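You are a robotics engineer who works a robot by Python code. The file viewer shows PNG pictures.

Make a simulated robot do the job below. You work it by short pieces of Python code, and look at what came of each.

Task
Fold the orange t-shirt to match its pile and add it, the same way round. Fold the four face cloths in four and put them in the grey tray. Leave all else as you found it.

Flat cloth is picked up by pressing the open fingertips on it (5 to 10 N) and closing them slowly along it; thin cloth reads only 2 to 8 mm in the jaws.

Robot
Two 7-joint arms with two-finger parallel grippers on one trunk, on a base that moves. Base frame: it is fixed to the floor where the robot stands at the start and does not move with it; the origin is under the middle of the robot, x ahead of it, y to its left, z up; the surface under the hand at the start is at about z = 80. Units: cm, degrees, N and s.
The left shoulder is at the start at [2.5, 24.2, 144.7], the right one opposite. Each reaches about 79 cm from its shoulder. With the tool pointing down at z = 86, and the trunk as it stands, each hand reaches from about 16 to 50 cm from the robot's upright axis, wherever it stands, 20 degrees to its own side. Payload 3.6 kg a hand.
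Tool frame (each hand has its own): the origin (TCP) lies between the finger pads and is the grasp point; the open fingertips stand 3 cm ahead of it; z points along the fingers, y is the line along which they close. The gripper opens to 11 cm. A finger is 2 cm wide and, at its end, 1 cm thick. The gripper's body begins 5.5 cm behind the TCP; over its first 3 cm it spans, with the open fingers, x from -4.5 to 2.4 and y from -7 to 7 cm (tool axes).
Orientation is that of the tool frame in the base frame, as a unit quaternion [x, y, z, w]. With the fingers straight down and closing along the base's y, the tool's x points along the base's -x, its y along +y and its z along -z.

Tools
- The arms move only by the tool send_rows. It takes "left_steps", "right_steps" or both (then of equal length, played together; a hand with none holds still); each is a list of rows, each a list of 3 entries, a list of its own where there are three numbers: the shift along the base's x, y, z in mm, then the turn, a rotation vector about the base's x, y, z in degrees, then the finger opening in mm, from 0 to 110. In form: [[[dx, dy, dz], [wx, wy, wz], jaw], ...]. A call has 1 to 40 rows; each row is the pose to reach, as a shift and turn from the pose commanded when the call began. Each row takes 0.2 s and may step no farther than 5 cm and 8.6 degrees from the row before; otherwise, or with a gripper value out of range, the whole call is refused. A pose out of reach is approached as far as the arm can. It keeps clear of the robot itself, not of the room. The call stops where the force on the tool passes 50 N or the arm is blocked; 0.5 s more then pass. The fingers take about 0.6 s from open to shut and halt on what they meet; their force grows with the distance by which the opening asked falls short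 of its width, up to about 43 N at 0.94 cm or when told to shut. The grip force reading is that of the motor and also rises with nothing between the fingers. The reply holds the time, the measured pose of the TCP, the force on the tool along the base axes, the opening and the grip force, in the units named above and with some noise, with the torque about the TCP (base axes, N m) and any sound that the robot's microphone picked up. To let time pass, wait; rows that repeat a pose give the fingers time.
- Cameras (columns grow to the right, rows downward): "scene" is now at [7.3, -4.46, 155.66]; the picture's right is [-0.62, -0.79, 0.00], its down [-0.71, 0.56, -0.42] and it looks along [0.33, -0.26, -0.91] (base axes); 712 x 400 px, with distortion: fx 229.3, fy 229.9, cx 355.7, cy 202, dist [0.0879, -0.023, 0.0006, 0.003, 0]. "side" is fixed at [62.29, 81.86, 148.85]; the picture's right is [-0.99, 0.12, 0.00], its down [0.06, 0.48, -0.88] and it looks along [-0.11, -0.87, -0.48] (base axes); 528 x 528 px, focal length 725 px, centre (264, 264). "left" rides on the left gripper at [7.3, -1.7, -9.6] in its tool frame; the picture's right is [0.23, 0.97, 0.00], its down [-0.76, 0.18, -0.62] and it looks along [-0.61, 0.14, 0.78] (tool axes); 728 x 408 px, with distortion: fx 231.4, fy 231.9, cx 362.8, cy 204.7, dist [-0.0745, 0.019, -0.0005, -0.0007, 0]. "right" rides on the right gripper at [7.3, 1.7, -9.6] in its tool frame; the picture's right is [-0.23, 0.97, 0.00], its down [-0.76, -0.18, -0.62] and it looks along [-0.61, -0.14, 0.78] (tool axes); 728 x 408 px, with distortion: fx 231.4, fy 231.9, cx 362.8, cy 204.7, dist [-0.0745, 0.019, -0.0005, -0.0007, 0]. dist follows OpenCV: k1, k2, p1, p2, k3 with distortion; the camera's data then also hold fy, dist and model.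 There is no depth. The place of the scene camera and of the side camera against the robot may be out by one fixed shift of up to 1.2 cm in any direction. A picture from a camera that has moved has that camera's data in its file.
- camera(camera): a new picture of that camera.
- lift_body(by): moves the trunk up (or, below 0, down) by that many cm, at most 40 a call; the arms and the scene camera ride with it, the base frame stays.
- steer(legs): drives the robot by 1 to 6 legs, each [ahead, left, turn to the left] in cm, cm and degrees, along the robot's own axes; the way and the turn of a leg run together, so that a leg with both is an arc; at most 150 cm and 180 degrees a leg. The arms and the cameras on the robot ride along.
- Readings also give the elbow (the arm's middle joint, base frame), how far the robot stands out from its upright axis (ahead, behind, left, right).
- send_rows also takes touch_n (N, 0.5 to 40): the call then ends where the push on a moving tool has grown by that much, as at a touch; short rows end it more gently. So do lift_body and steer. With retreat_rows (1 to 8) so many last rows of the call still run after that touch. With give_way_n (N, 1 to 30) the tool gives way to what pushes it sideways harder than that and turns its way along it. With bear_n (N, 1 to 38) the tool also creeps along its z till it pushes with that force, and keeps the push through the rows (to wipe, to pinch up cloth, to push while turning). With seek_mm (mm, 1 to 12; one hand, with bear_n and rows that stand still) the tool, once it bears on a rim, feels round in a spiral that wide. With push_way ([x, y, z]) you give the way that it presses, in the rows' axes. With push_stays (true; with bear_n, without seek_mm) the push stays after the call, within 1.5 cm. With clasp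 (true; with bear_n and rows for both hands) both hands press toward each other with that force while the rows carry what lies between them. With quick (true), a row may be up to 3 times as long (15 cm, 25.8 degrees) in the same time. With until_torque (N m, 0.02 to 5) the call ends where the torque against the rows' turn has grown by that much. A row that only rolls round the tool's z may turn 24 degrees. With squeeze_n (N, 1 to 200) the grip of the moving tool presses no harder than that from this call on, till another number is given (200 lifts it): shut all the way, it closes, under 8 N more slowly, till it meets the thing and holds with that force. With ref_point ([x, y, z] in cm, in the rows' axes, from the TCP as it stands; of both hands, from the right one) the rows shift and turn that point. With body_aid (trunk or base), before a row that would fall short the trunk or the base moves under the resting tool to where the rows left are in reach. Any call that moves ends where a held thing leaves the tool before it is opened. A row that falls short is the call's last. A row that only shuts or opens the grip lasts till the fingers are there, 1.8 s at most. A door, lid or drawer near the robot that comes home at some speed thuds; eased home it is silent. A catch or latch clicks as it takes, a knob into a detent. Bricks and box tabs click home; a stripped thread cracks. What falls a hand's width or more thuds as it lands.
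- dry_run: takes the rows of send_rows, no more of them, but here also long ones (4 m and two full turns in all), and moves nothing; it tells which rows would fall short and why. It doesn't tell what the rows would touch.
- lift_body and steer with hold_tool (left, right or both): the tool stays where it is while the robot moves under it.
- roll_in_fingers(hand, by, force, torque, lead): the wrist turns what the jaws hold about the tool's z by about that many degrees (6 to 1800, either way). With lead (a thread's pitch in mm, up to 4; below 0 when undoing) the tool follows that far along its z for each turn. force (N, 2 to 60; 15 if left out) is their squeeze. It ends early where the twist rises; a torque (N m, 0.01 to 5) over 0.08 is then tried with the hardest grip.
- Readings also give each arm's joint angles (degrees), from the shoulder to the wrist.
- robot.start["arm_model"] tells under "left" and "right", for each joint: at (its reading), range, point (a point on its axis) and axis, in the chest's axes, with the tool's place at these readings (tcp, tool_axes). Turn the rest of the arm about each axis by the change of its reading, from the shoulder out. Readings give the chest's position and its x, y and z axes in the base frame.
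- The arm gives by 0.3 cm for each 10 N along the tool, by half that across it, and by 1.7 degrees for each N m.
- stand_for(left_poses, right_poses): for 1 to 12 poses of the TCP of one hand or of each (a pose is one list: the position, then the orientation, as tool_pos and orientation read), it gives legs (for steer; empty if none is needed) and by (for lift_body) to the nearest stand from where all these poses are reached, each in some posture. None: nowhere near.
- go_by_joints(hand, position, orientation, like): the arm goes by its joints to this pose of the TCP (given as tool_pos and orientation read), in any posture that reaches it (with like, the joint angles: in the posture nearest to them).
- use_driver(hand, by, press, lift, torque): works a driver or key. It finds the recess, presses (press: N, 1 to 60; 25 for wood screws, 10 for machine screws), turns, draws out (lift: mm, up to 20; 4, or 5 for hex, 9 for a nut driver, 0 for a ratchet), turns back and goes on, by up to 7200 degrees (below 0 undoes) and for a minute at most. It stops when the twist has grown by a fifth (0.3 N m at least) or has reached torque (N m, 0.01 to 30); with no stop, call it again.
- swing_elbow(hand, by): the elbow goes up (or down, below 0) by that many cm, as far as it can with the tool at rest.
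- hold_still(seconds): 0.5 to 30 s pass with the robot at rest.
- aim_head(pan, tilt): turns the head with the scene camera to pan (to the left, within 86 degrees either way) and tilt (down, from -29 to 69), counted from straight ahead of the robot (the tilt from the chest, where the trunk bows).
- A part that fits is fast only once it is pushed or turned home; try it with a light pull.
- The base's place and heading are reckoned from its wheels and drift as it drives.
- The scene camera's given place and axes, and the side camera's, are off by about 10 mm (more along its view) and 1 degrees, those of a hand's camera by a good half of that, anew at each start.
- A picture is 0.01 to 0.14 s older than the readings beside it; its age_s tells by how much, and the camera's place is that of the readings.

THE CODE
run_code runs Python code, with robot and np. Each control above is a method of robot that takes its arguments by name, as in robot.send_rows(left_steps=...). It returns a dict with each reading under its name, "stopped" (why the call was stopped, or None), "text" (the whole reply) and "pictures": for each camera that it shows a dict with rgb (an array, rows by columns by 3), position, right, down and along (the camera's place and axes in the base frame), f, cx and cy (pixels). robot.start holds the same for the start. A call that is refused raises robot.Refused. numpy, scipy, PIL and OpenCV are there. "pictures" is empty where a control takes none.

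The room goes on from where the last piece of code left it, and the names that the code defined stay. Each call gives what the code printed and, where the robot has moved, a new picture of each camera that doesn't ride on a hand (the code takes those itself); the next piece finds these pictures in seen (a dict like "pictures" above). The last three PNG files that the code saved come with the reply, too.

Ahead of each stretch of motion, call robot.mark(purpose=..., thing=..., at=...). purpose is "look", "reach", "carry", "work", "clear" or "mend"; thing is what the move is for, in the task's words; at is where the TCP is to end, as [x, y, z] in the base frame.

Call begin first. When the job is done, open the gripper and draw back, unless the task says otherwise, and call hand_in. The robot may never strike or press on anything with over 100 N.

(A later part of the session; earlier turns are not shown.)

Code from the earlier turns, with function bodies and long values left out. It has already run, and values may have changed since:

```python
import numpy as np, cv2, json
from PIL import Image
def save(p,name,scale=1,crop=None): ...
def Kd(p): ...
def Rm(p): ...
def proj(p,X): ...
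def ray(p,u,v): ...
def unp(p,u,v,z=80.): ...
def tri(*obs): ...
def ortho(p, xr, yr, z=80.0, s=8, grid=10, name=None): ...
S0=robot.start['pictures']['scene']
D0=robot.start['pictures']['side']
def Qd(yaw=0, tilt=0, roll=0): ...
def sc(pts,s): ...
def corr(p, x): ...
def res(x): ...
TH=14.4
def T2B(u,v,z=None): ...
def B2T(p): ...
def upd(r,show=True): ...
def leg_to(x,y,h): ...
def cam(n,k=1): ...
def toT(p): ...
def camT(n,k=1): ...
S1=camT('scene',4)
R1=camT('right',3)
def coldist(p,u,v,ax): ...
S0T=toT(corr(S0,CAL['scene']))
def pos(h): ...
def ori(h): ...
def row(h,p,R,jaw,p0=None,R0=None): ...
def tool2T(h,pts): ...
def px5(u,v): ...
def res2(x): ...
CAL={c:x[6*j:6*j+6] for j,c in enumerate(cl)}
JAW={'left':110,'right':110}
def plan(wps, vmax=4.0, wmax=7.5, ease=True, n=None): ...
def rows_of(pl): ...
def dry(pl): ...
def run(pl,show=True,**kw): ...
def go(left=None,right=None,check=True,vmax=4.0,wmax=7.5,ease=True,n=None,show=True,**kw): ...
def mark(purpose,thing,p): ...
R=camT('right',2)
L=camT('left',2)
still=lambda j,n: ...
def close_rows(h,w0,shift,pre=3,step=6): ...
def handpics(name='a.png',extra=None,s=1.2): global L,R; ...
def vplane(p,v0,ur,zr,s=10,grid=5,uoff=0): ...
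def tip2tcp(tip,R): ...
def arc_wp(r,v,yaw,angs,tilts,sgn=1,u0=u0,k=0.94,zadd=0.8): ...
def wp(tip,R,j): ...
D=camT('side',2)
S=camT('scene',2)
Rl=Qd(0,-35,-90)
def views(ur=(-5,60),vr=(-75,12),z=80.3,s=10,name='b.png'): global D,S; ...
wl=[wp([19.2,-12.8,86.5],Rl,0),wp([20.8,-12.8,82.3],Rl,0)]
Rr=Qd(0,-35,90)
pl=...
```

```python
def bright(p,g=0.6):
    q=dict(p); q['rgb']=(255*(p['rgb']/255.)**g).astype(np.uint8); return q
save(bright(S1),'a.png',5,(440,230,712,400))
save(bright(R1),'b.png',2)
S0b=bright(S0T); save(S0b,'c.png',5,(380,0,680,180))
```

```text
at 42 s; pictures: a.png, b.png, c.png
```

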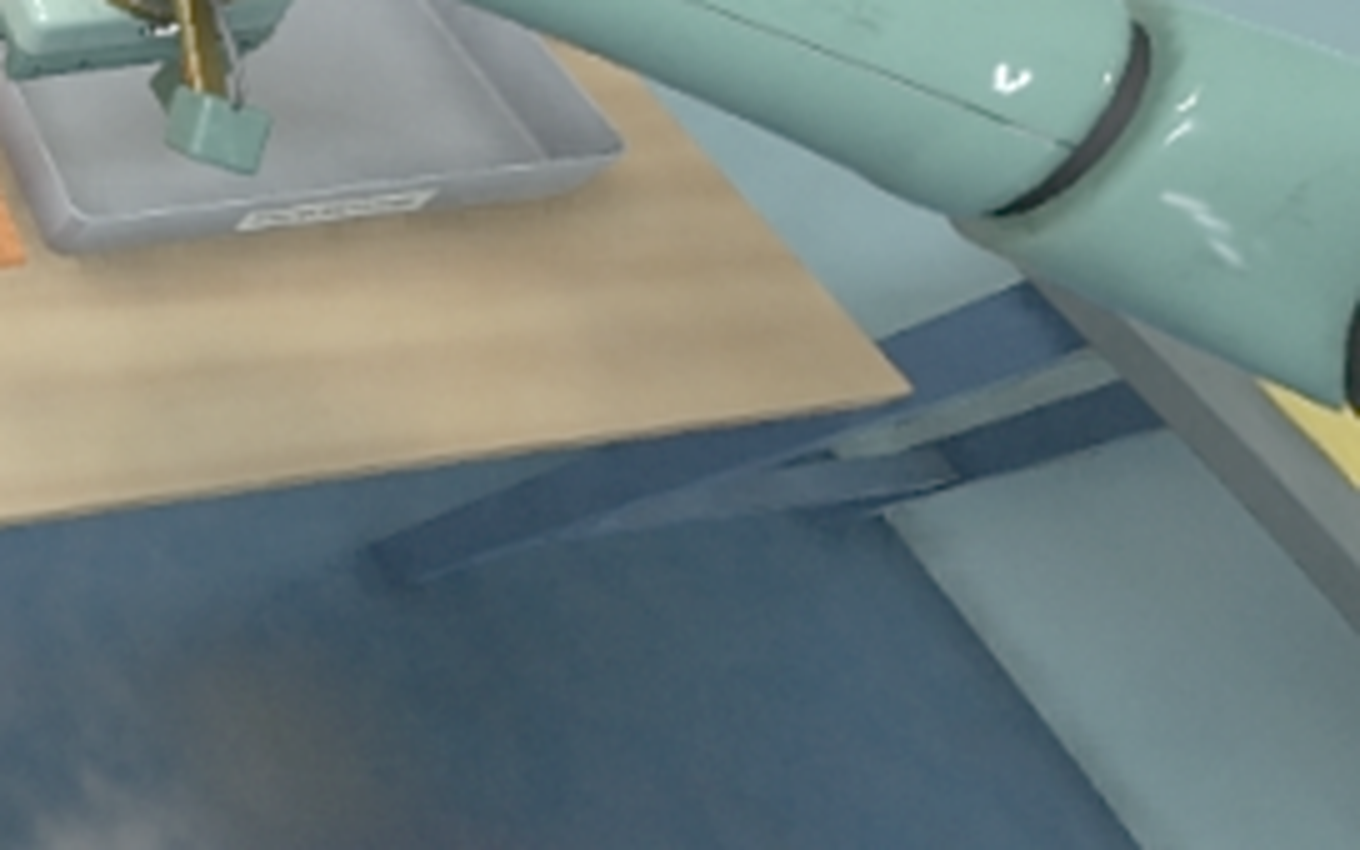

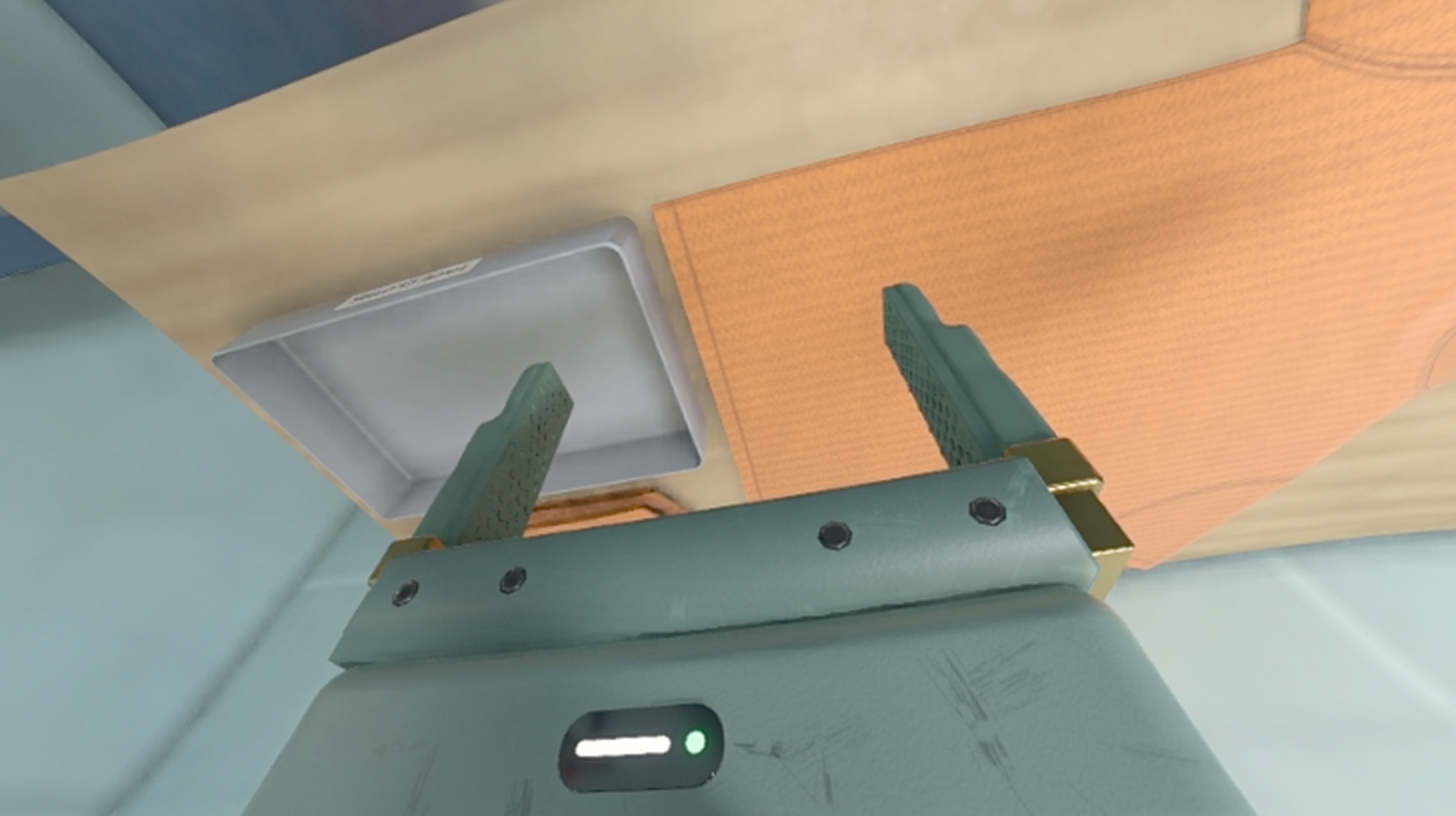

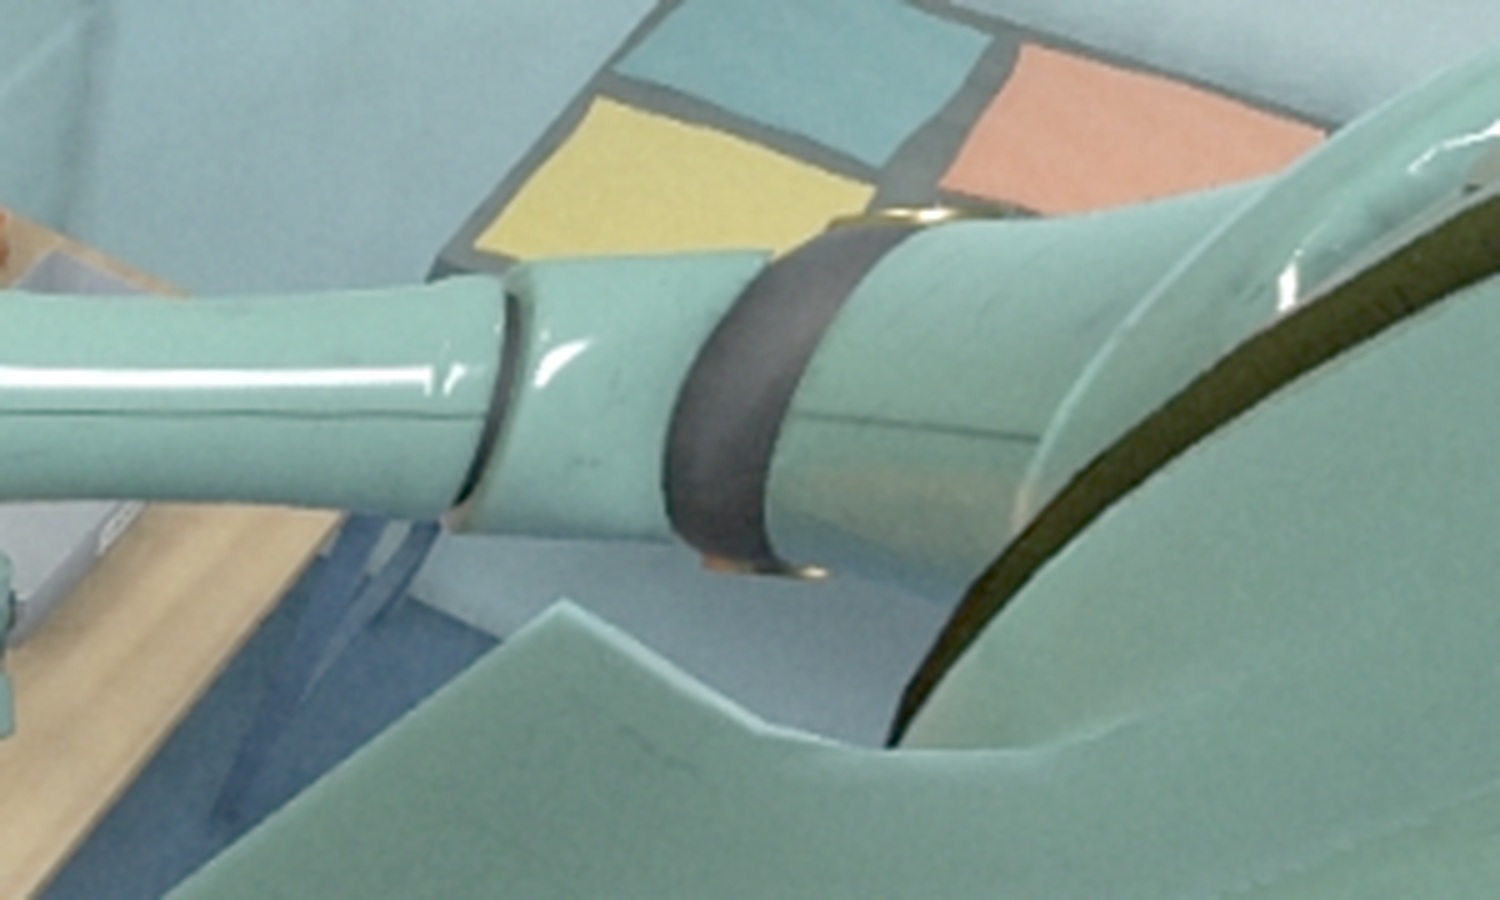

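```python
S0T=toT(corr(S0,CAL['scene'])); D0T=toT(corr(D0,CAL['side']))
pairs={'corner':((580,378),(437,258)),'y1':((592,360),(472,246)),'y2':((521,286),(597,95)),'y3':((753,260),(877,187)),'t1':((503,274),(612,70)),'t2':((738,253),(882,165)),'t3':((680,196),(993,37)),'s1':((697,193),(1022,43)),'s2':((782,249),(938,187)),'s3':((891,170),(1328,131))}
for k,(a,b) in pairs.items():
    X,e=tri((D0T,a[0]/3-.33,a[1]/3-.33),(S0T,380+b[0]/5-.4,b[1]/5-.4)); print(k,np.round(X,1),np.round(e,1))
print('leg foot',unp(S1,440+385/5,230+570/5,0),'wall foot',unp(S1,440+885/5,230+515/5,0),unp(S1,440+1140/5,230+845/5,0))
print('right leg foot',unp(D0T,1515/3,890/3,0),unp(D0T,1300/3,722/3,0))
ortho(D0T,(-100,40),(-200,-100),z=90,s=8,name='a.png')
```

```text
corner [   6.5 -124.1   83.1] [0.4 0.4]
y1 [   4.5 -126.4   83.8] [0.3 0.3]
y2 [   4.6 -152.3   83.9] [0.5 0.5]
y3 [ -21.5 -154.3   83.3] [0.6 0.6]
t1 [   5.1 -157.3   83.8] [0.4 0.4]
t2 [ -20.8 -157.1   83.5] [0.7 0.7]
t3 [ -22.6 -182.3   83.7] [0.7 0.7]
s1 [ -25.2 -183.5   83.4] [0.7 0.7]
s2 [ -25.9 -157.    83.4] [0.6 0.6]
s3 [ -52.2 -187.9   82.5] [0.6 0.6]
leg foot [   0.58555173 -126.84064299    0.        ] wall foot [  -1.13173311 -185.90155601    0.        ] [ -30.76601695 -186.0132895     0.        ]
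right leg foot [-112.46045869 -122.58584149    0.        ] [-112.28524402 -172.29245708    0.        ]
at 42 s; pictures: a.png
```

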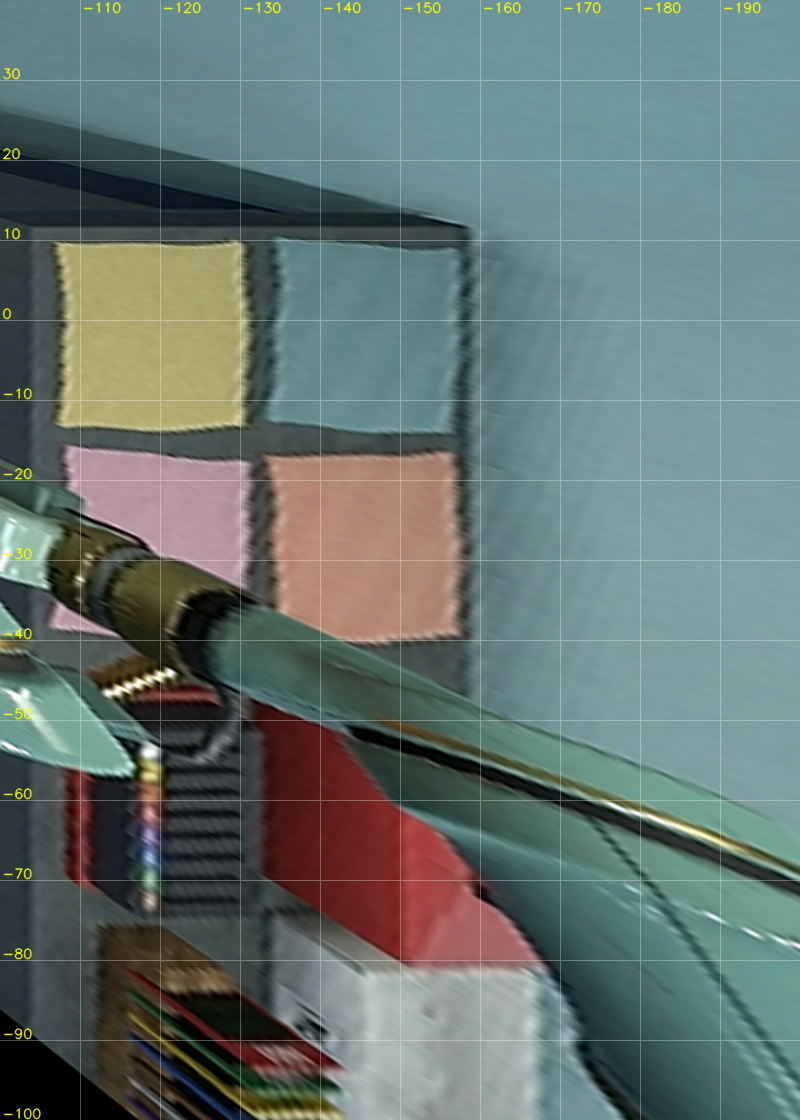

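```python
ims=[ortho(p,(8,32),(-30,0),z=81.5,s=19,grid=5) for p in (D,S,L)]
Image.fromarray(np.hstack(ims)).save('a.png')
print(tri((D,250+710/10,310+715/10),(S,150+335/9,270+445/9)))
print(tri((D,250+612/10,310+225/10),(S,150+832/9,270+385/9)))
print(tri((D,250+365/10,310+525/10),(S,150+588/9,270+212/9)))
```

```text
(array([ 19.4730182 , -10.32105953,  81.48379123]), [0.4735684234630217, 0.47356842346302436])
(array([ 16.19377619, -21.13440262,  82.24057401]), [0.46321068007573957, 0.46321068007572946])
(array([ 22.70180127, -15.69169939,  81.98532941]), [0.4526289130678654, 0.4526289130678699])
at 42 s; pictures: a.png
```

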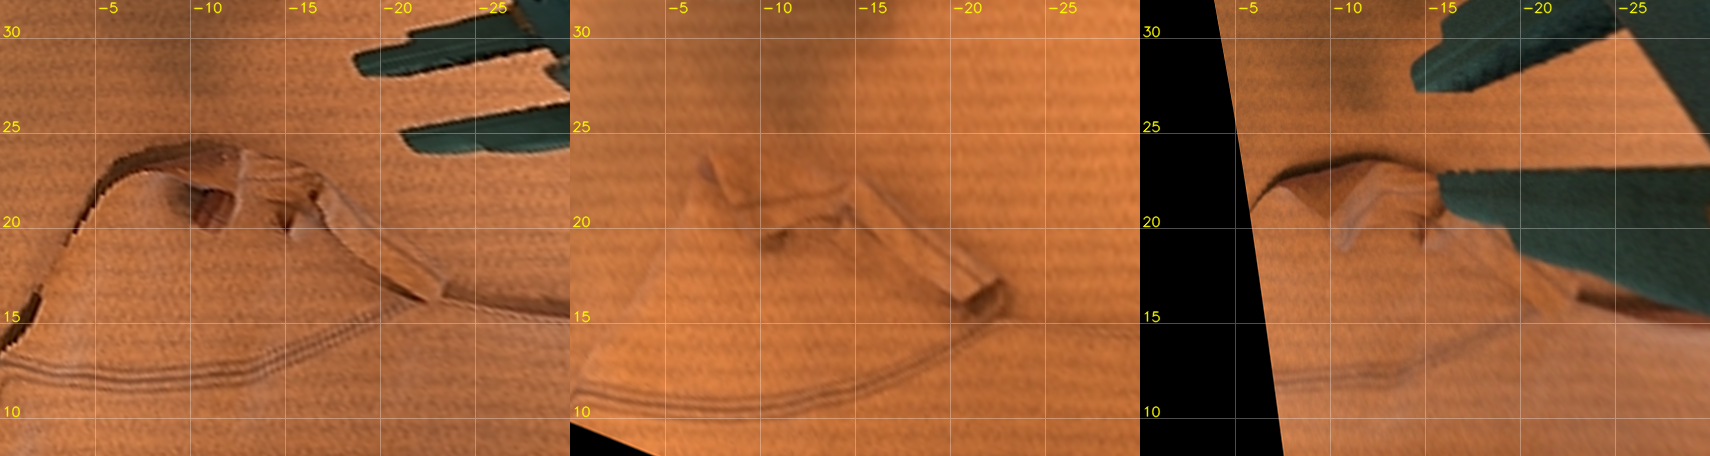

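```python
R0_=Qd(0)
mark('work','orange t-shirt',[31,-14.7,88])
wl=[wp([19,-14,87],Qd(0,-14,-30),55),wp([13.5,-14.7,83],R0_,75),wp([15.5,-14.7,81.05],R0_,75)]
wr=[wp([21,-60,89],Qd(0,-14,30),30),wp([25,-60,89],R0_,34),wp([26,-60.5,88],R0_,34)]
go(left=wl,right=wr,show=False)
wl=[wp([29,-14.7,81.0],R0_,75),wp([32,-14,85],R0_,75)]
go(left=wl,vmax=2.0,check=False)
views(); handpics()
```

```text
t 48.6 stopped None
  left T [ 32.03 -13.93  87.99] F [0.1, -0.5, -0.4] w 7.36 g 0.0 elb [ 13.    6.2 115.8] q [72.2, 49.9, -88.1, 88.4, 100.8, -87.5, 77.6]
  right T [ 25.98 -60.45  90.99] F [0.0, 0.1, 0.3] w 3.45 g 0.1 elb [  2.3 -76.4 115.1] q [75.8, 29.0, -85.9, 79.8, 103.9, -98.1, 69.6]
  base [9.9, -32.39, 2.6] [-22.2 -33.8] chest [13.58, -32.05, 124.78] [0.9941, 0.0442, -0.0987] out [58.0, 31.0, 53.0, 44.0]
   {"left joints allow a turn about the tool's z of": [250.0, -90.0]}
at 49 s; pictures: scene, side, b.png, a.png
```

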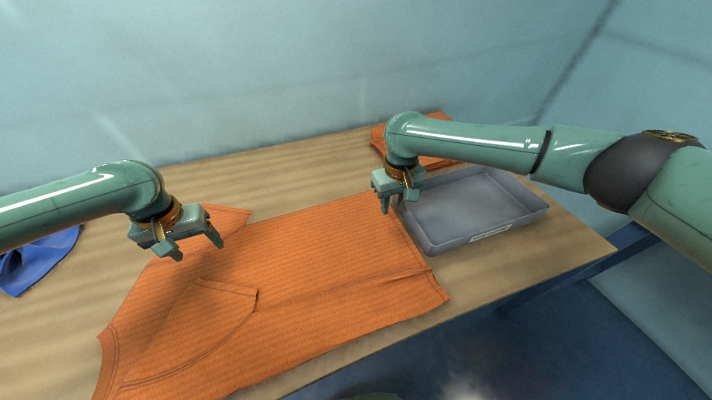

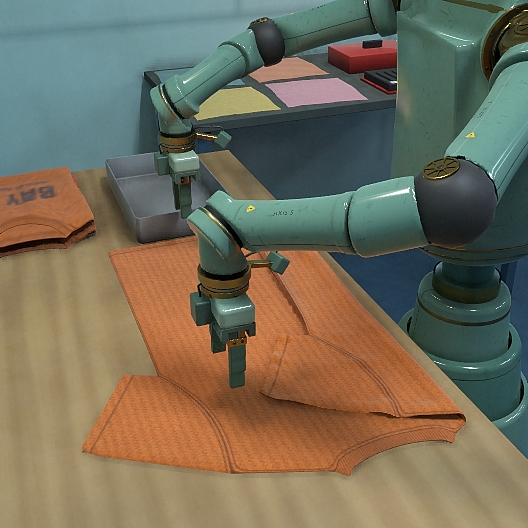

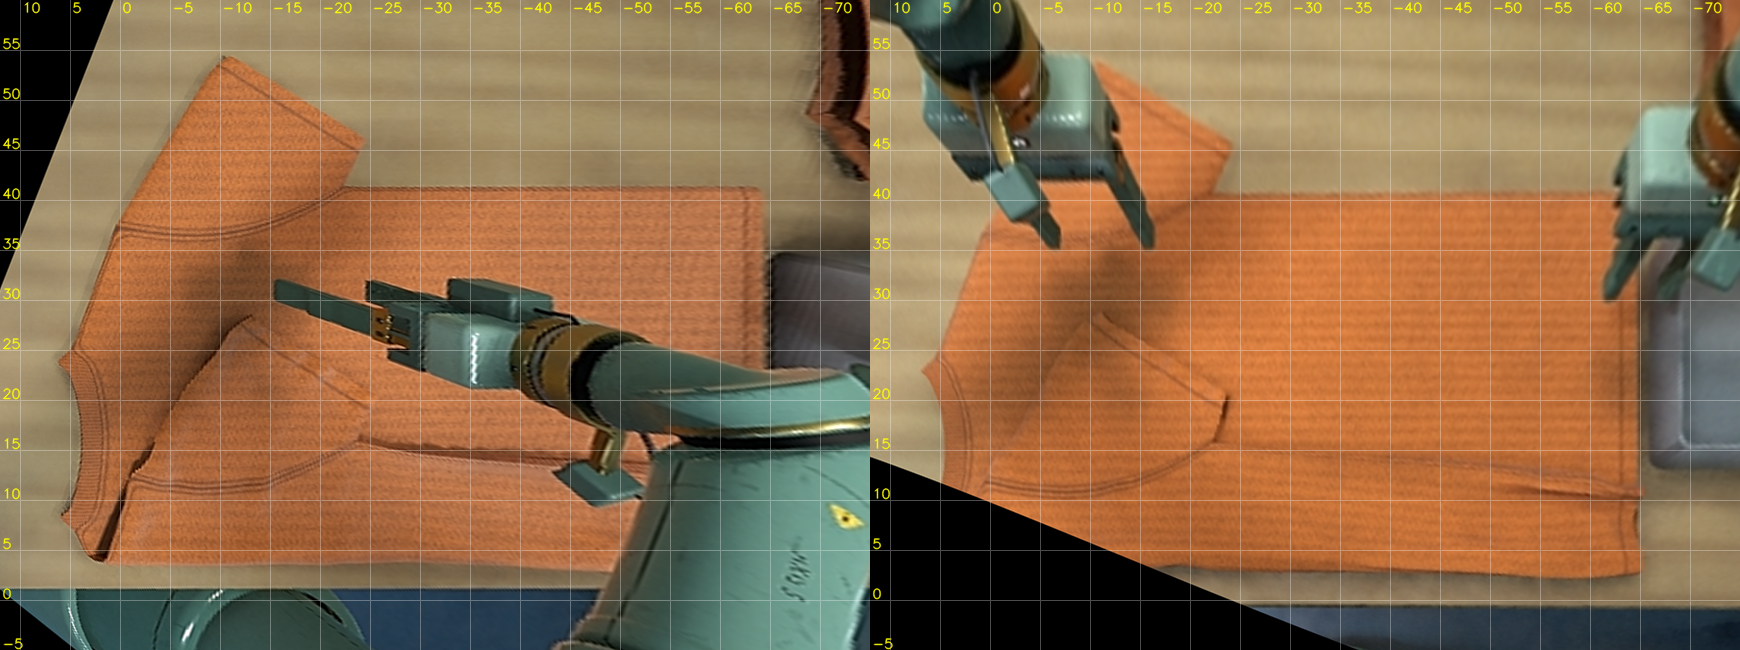

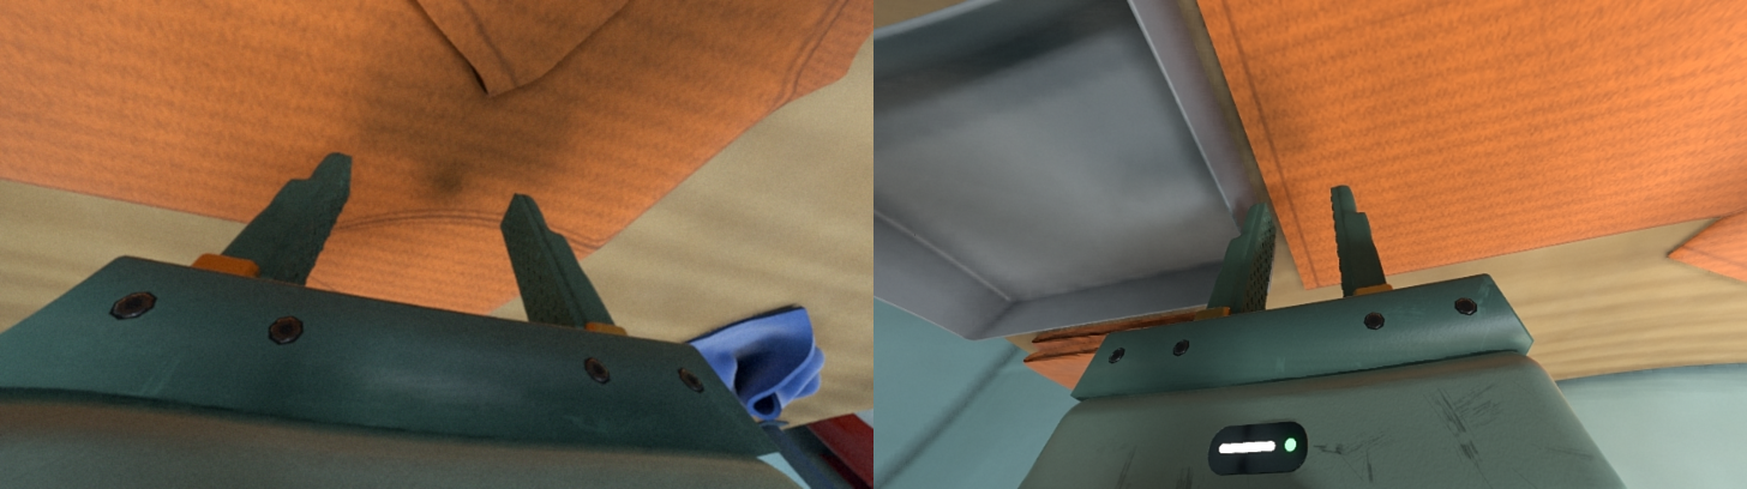

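```python
def drive(u,v,hd,**kw):
    tg=T2B(u,v); lg=leg_to(tg[0],tg[1],TH+hd); print('leg',np.round(lg,1))
    return upd(robot.steer(legs=[lg],**kw))
mark('reach','orange t-shirt',[50.5,-12.5,83.2])
drive(-15,-35.5,-13.5)
for t in (0,6,12):
    print(t,dry({'left':[wp([50.5,-12.5,80.2],Qd(0,t),45)],'right':[wp([39.5,-61,80.3],Qd(0,t),34)]}))
L=camT('left',2);R=camT('right',2)
a=ortho(L,(25,60),(-30,5),z=80.2,s=18,grid=5); b=ortho(R,(25,60),(-78,-43),z=80.2,s=18,grid=5)
Image.fromarray(np.hstack([a,b])).save('a.png')
```

```text
leg [ 7.4 -0.1 -1.7]
t 50.3 stopped None
  left T [ 39.64 -17.23  88.02] F [0.0, -0.4, -0.3] w 7.36 g 0.0 elb [ 21.2   3.3 115.8] q [72.3, 49.8, -88.1, 88.3, 100.8, -87.6, 77.7]
  right T [ 32.23 -63.55  91.04] F [-0.1, 0.2, 0.3] w 3.45 g 0.1 elb [  8.1 -78.7 115.1] q [75.8, 29.0, -85.9, 79.8, 103.9, -98.1, 69.6]
  base [16.9, -31.82, 0.9] [-15.2 -35. ] chest [20.84, -32.02, 124.79] [0.9951, 0.0145, -0.0983] out [58.0, 32.0, 53.0, 44.0]
0 every row is in reach
6 every row is in reach
12 every row is in reach
at 50 s; pictures: scene, side, a.png
```

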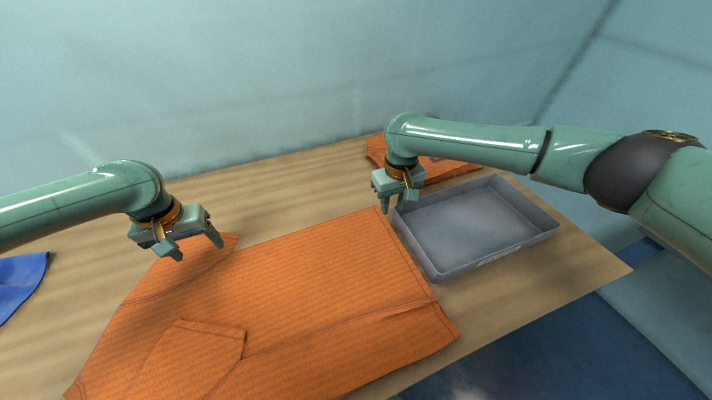

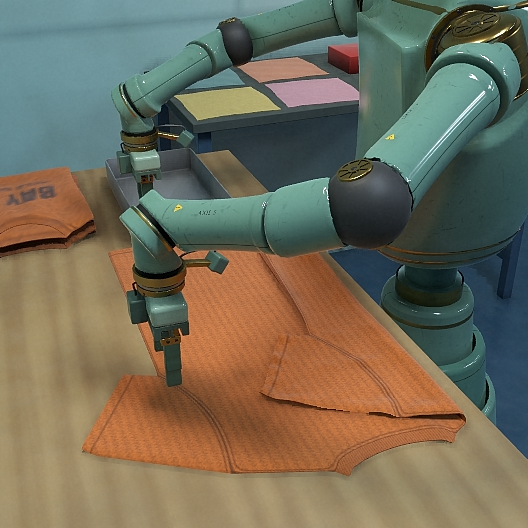

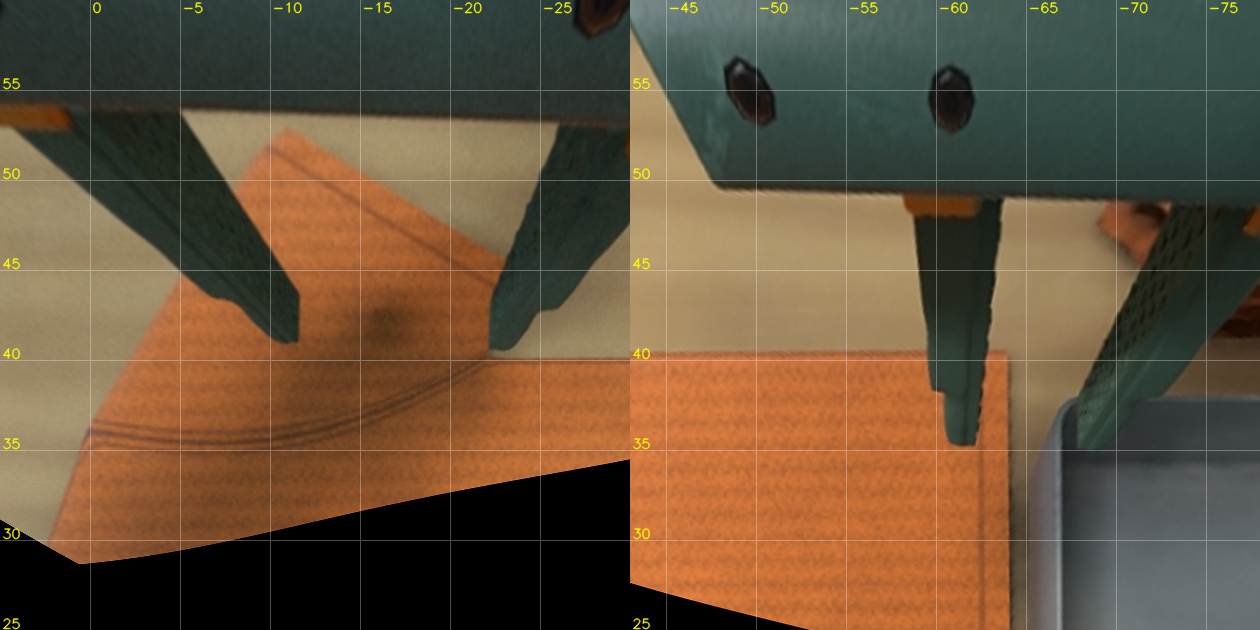

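```python
mark('reach','orange t-shirt',[48.2,-13,83.2])
go(left=[([46.5,-13.5,87],Qd(-75),45),([48.2,-13,83.6],Qd(-90),40)],right=[([37,-61.5,89],Qd(75),32),([37.7,-61.8,83.7],Qd(90),32)],show=False)
Lb=camT('left'); Rb=camT('right')
def pinch(left=None,right=None,force=7,pre=6):
    # left/right: (opening, shift)
    rows={h:close_rows(h,*a,pre=0) for h,a in(('left',left),('right',right)) if a}
    n=max(len(v) for v in rows.values())+pre
    kw={h+'_steps':[[[0,0,0],[0,0,0],float((left if h=='left' else right)[0])]]*(n-len(v))+v for h,v in rows.items()}
    r=upd(robot.send_rows(**kw,bear_n=force))
    for h in rows: JAW[h]=0
    return r
pinch((40,[-1.6,0,0]),(32,[-1.2,0,0]))
handpics(extra=[Lb,Rb])
```

```text
t 57.1 stopped None
  left T [ 46.68 -13.11  82.99] F [1.5, 0.3, 7.6] w 0.32 g 43.1 elb [ 22.2  -1.2 112. ] q [64.9, 39.6, -77.2, 57.7, 98.2, -84.4, -33.8]
  right T [ 36.59 -61.77  83.36] F [1.9, 0.0, 6.9] w 0.3 g 29.3 elb [ 10.3 -71.2 110.2] q [66.8, 14.0, -78.1, 52.9, 91.6, -91.2, -37.5]
  base [16.89, -31.82, 0.9] [-15.3 -35. ] chest [20.79, -32.05, 124.79] [0.9951, 0.0145, -0.098] out [62.0, 32.0, 48.0, 36.0]
   {"left joints allow a turn about the tool's z of": [130.0, -210.0], "right joints allow a turn about the tool's z of": [210.0, -130.0]}
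at 58 s; pictures: scene, side, a.png
```

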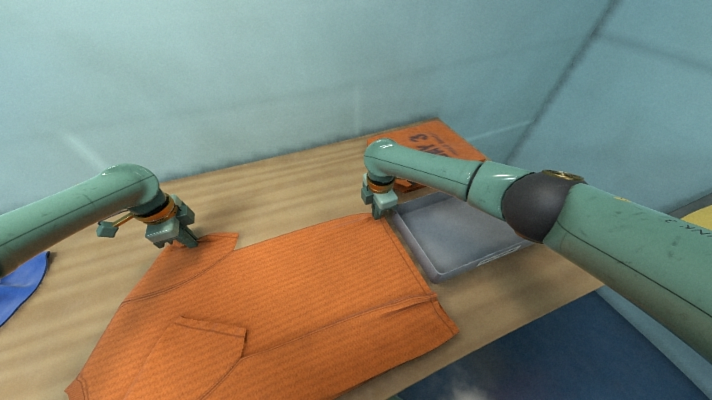

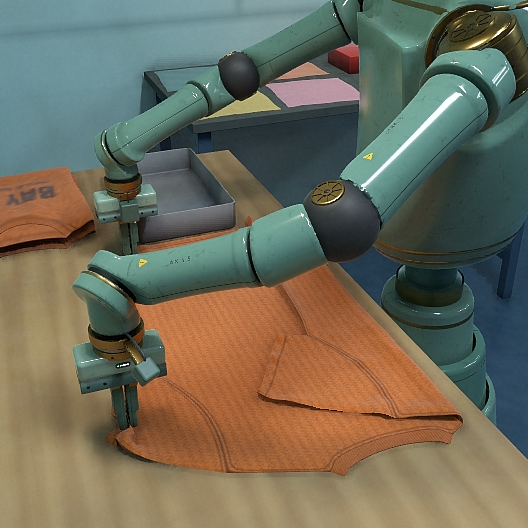

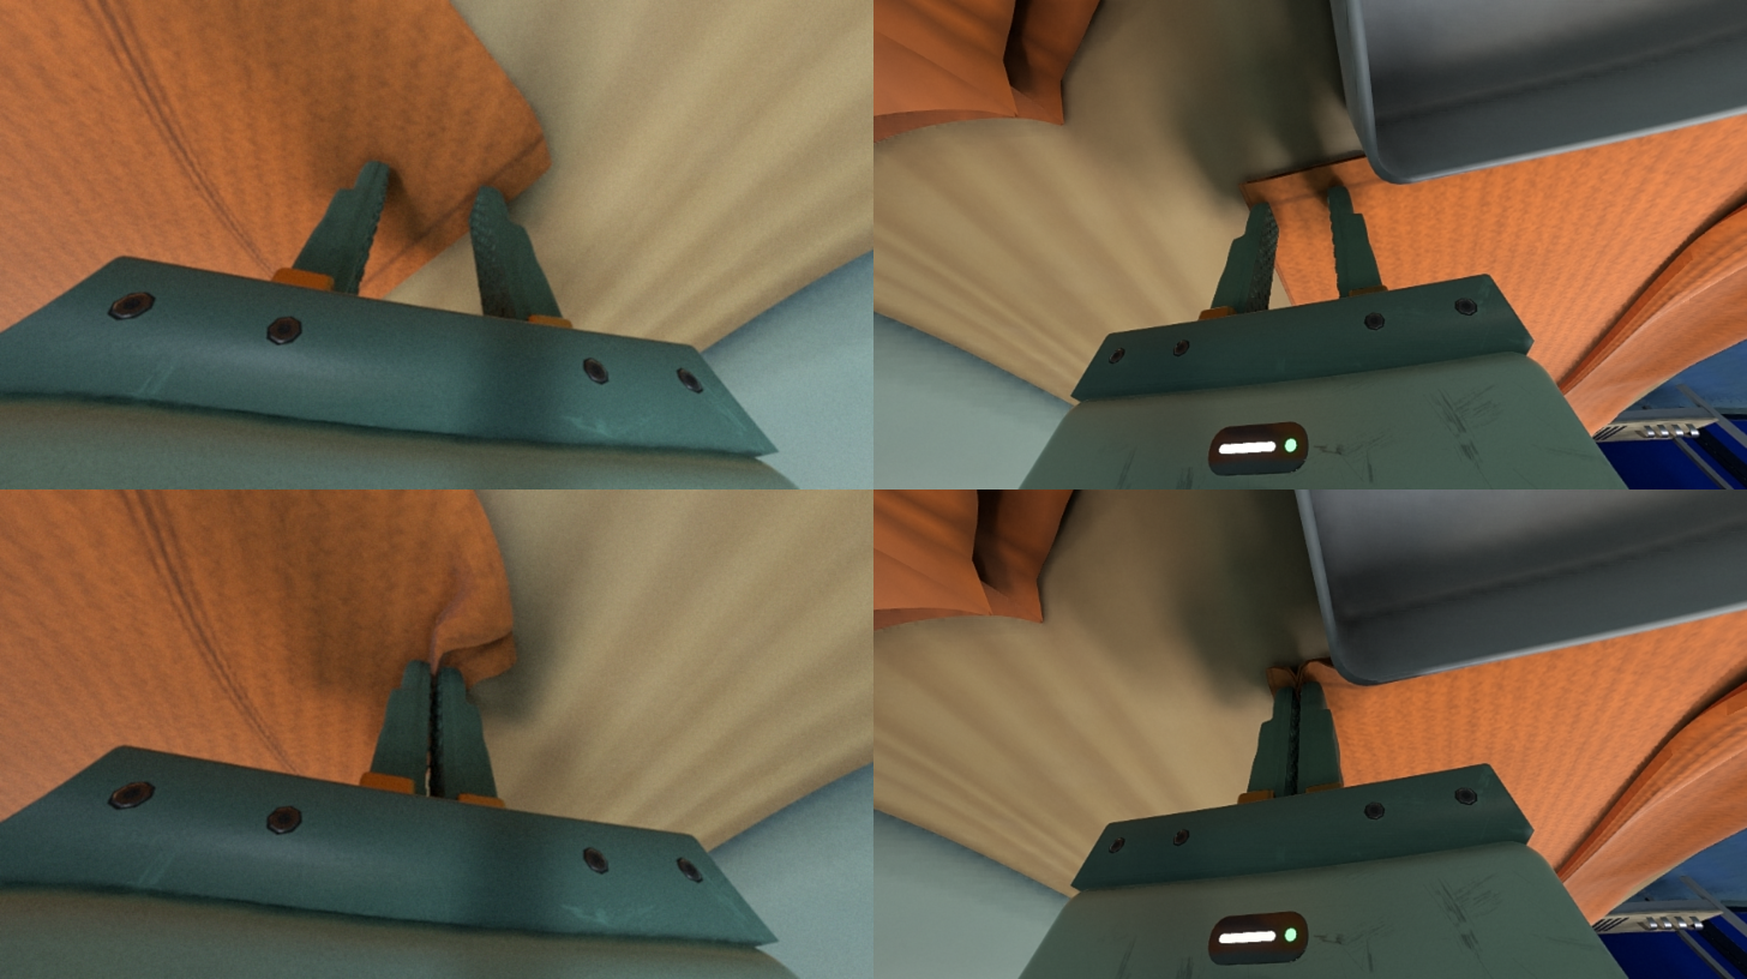

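```python
Dprev=D
views()
a=ortho(Dprev,(-2,40),(-45,10),z=80.3,s=15,grid=5); b=ortho(D,(-2,40),(-45,10),z=80.3,s=15,grid=5)
Image.fromarray(np.hstack([a,b])).save('a.png')
```

```text
at 58 s; pictures: b.png, a.png
```

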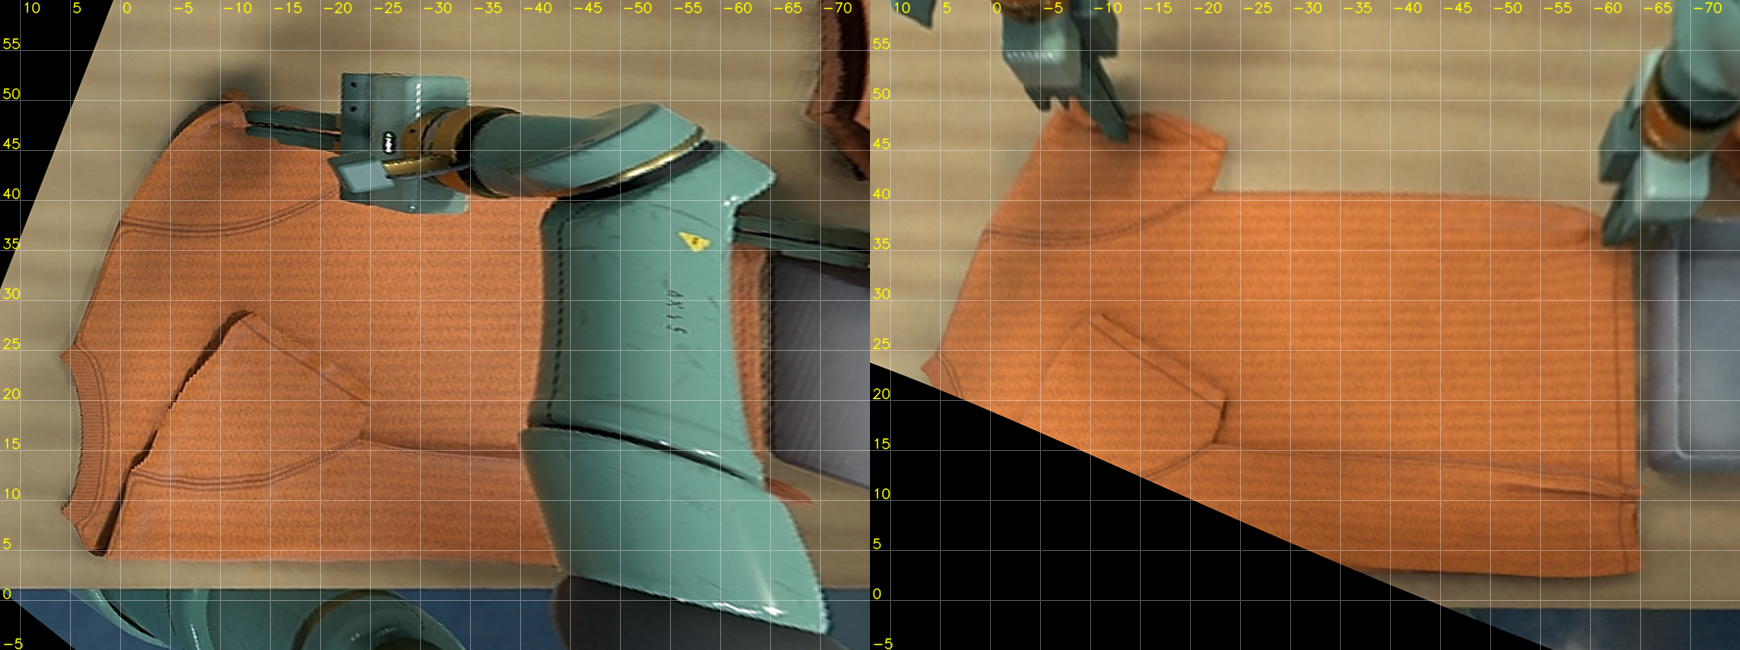

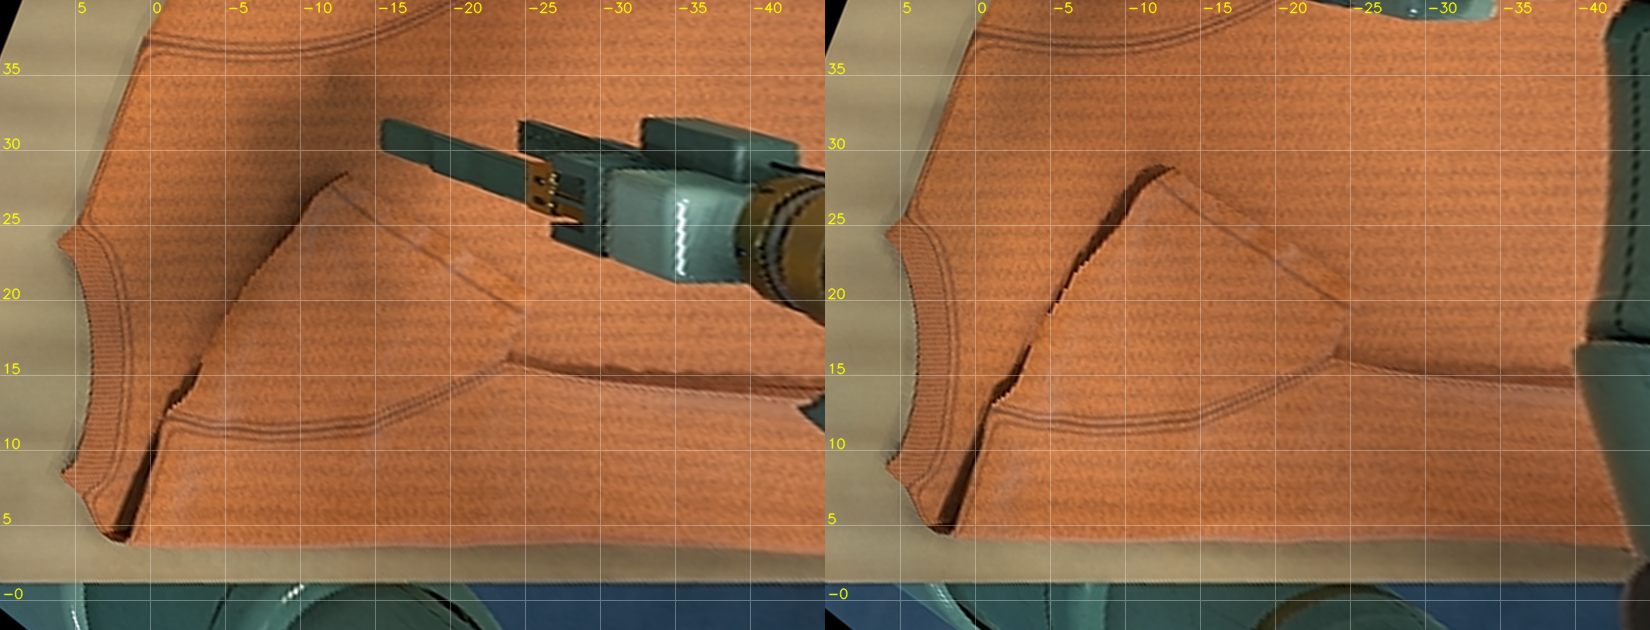

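```python
def fold_tips(p0,m,r,zend,zt=80.3):
    # p0 start tip (2d), m mirror point, r radius; returns tip waypoints
    p0=np.array(p0,float); m=np.array(m,float); d=(m-p0)/np.linalg.norm(m-p0)
    prof=[(-0.88,0.30),(-0.58,0.68),(-0.15,0.90),(0.25,0.80),(0.62,0.45)]
    out=[np.r_[m+d*a*r,zt+max(h*r,zend-zt)+0.4] for a,h in prof]
    out.append(np.r_[m+d*(r-0.7),zend]); return out
Rl=Qd(-90); Rr=Qd(90)
wl=[wp(t,Rl,0) for t in fold_tips([46.5,-13.1],[31.2,-13.1],15.3,81.8)]
wr=[wp(t,Rr,0) for t in fold_tips([36.4,-61.8],[30.9,-61.8],5.5,81.6)]
mark('work','orange t-shirt',wl[-1][0])
go(left=wl,right=wr,vmax=3.0)
views(); handpics()
```

```text
t 62.3 stopped None
  left T [ 16.43 -12.99  84.54] F [-0.3, 0.2, 1.3] w 0.32 g 43.3 elb [ 11.1  12.8 115.5] q [48.5, 71.8, -89.5, 133.1, 71.1, -82.7, 16.1]
  right T [ 25.94 -61.84  84.34] F [0.4, 0.0, 1.1] w 0.28 g 29.6 elb [  4.1 -79.7 109.6] q [61.9, 32.8, -81.2, 90.3, 91.4, -96.5, -16.7]
  base [16.89, -31.82, 0.9] [-15.3 -35. ] chest [20.85, -32.03, 124.79] [0.995, 0.0146, -0.0985] out [52.0, 32.0, 59.0, 46.0]
   {"left joints allow a turn about the tool's z of": [190.0, -150.0], "right joints allow a turn about the tool's z of": [190.0, -150.0]}
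at 63 s; pictures: scene, side, b.png, a.png
```

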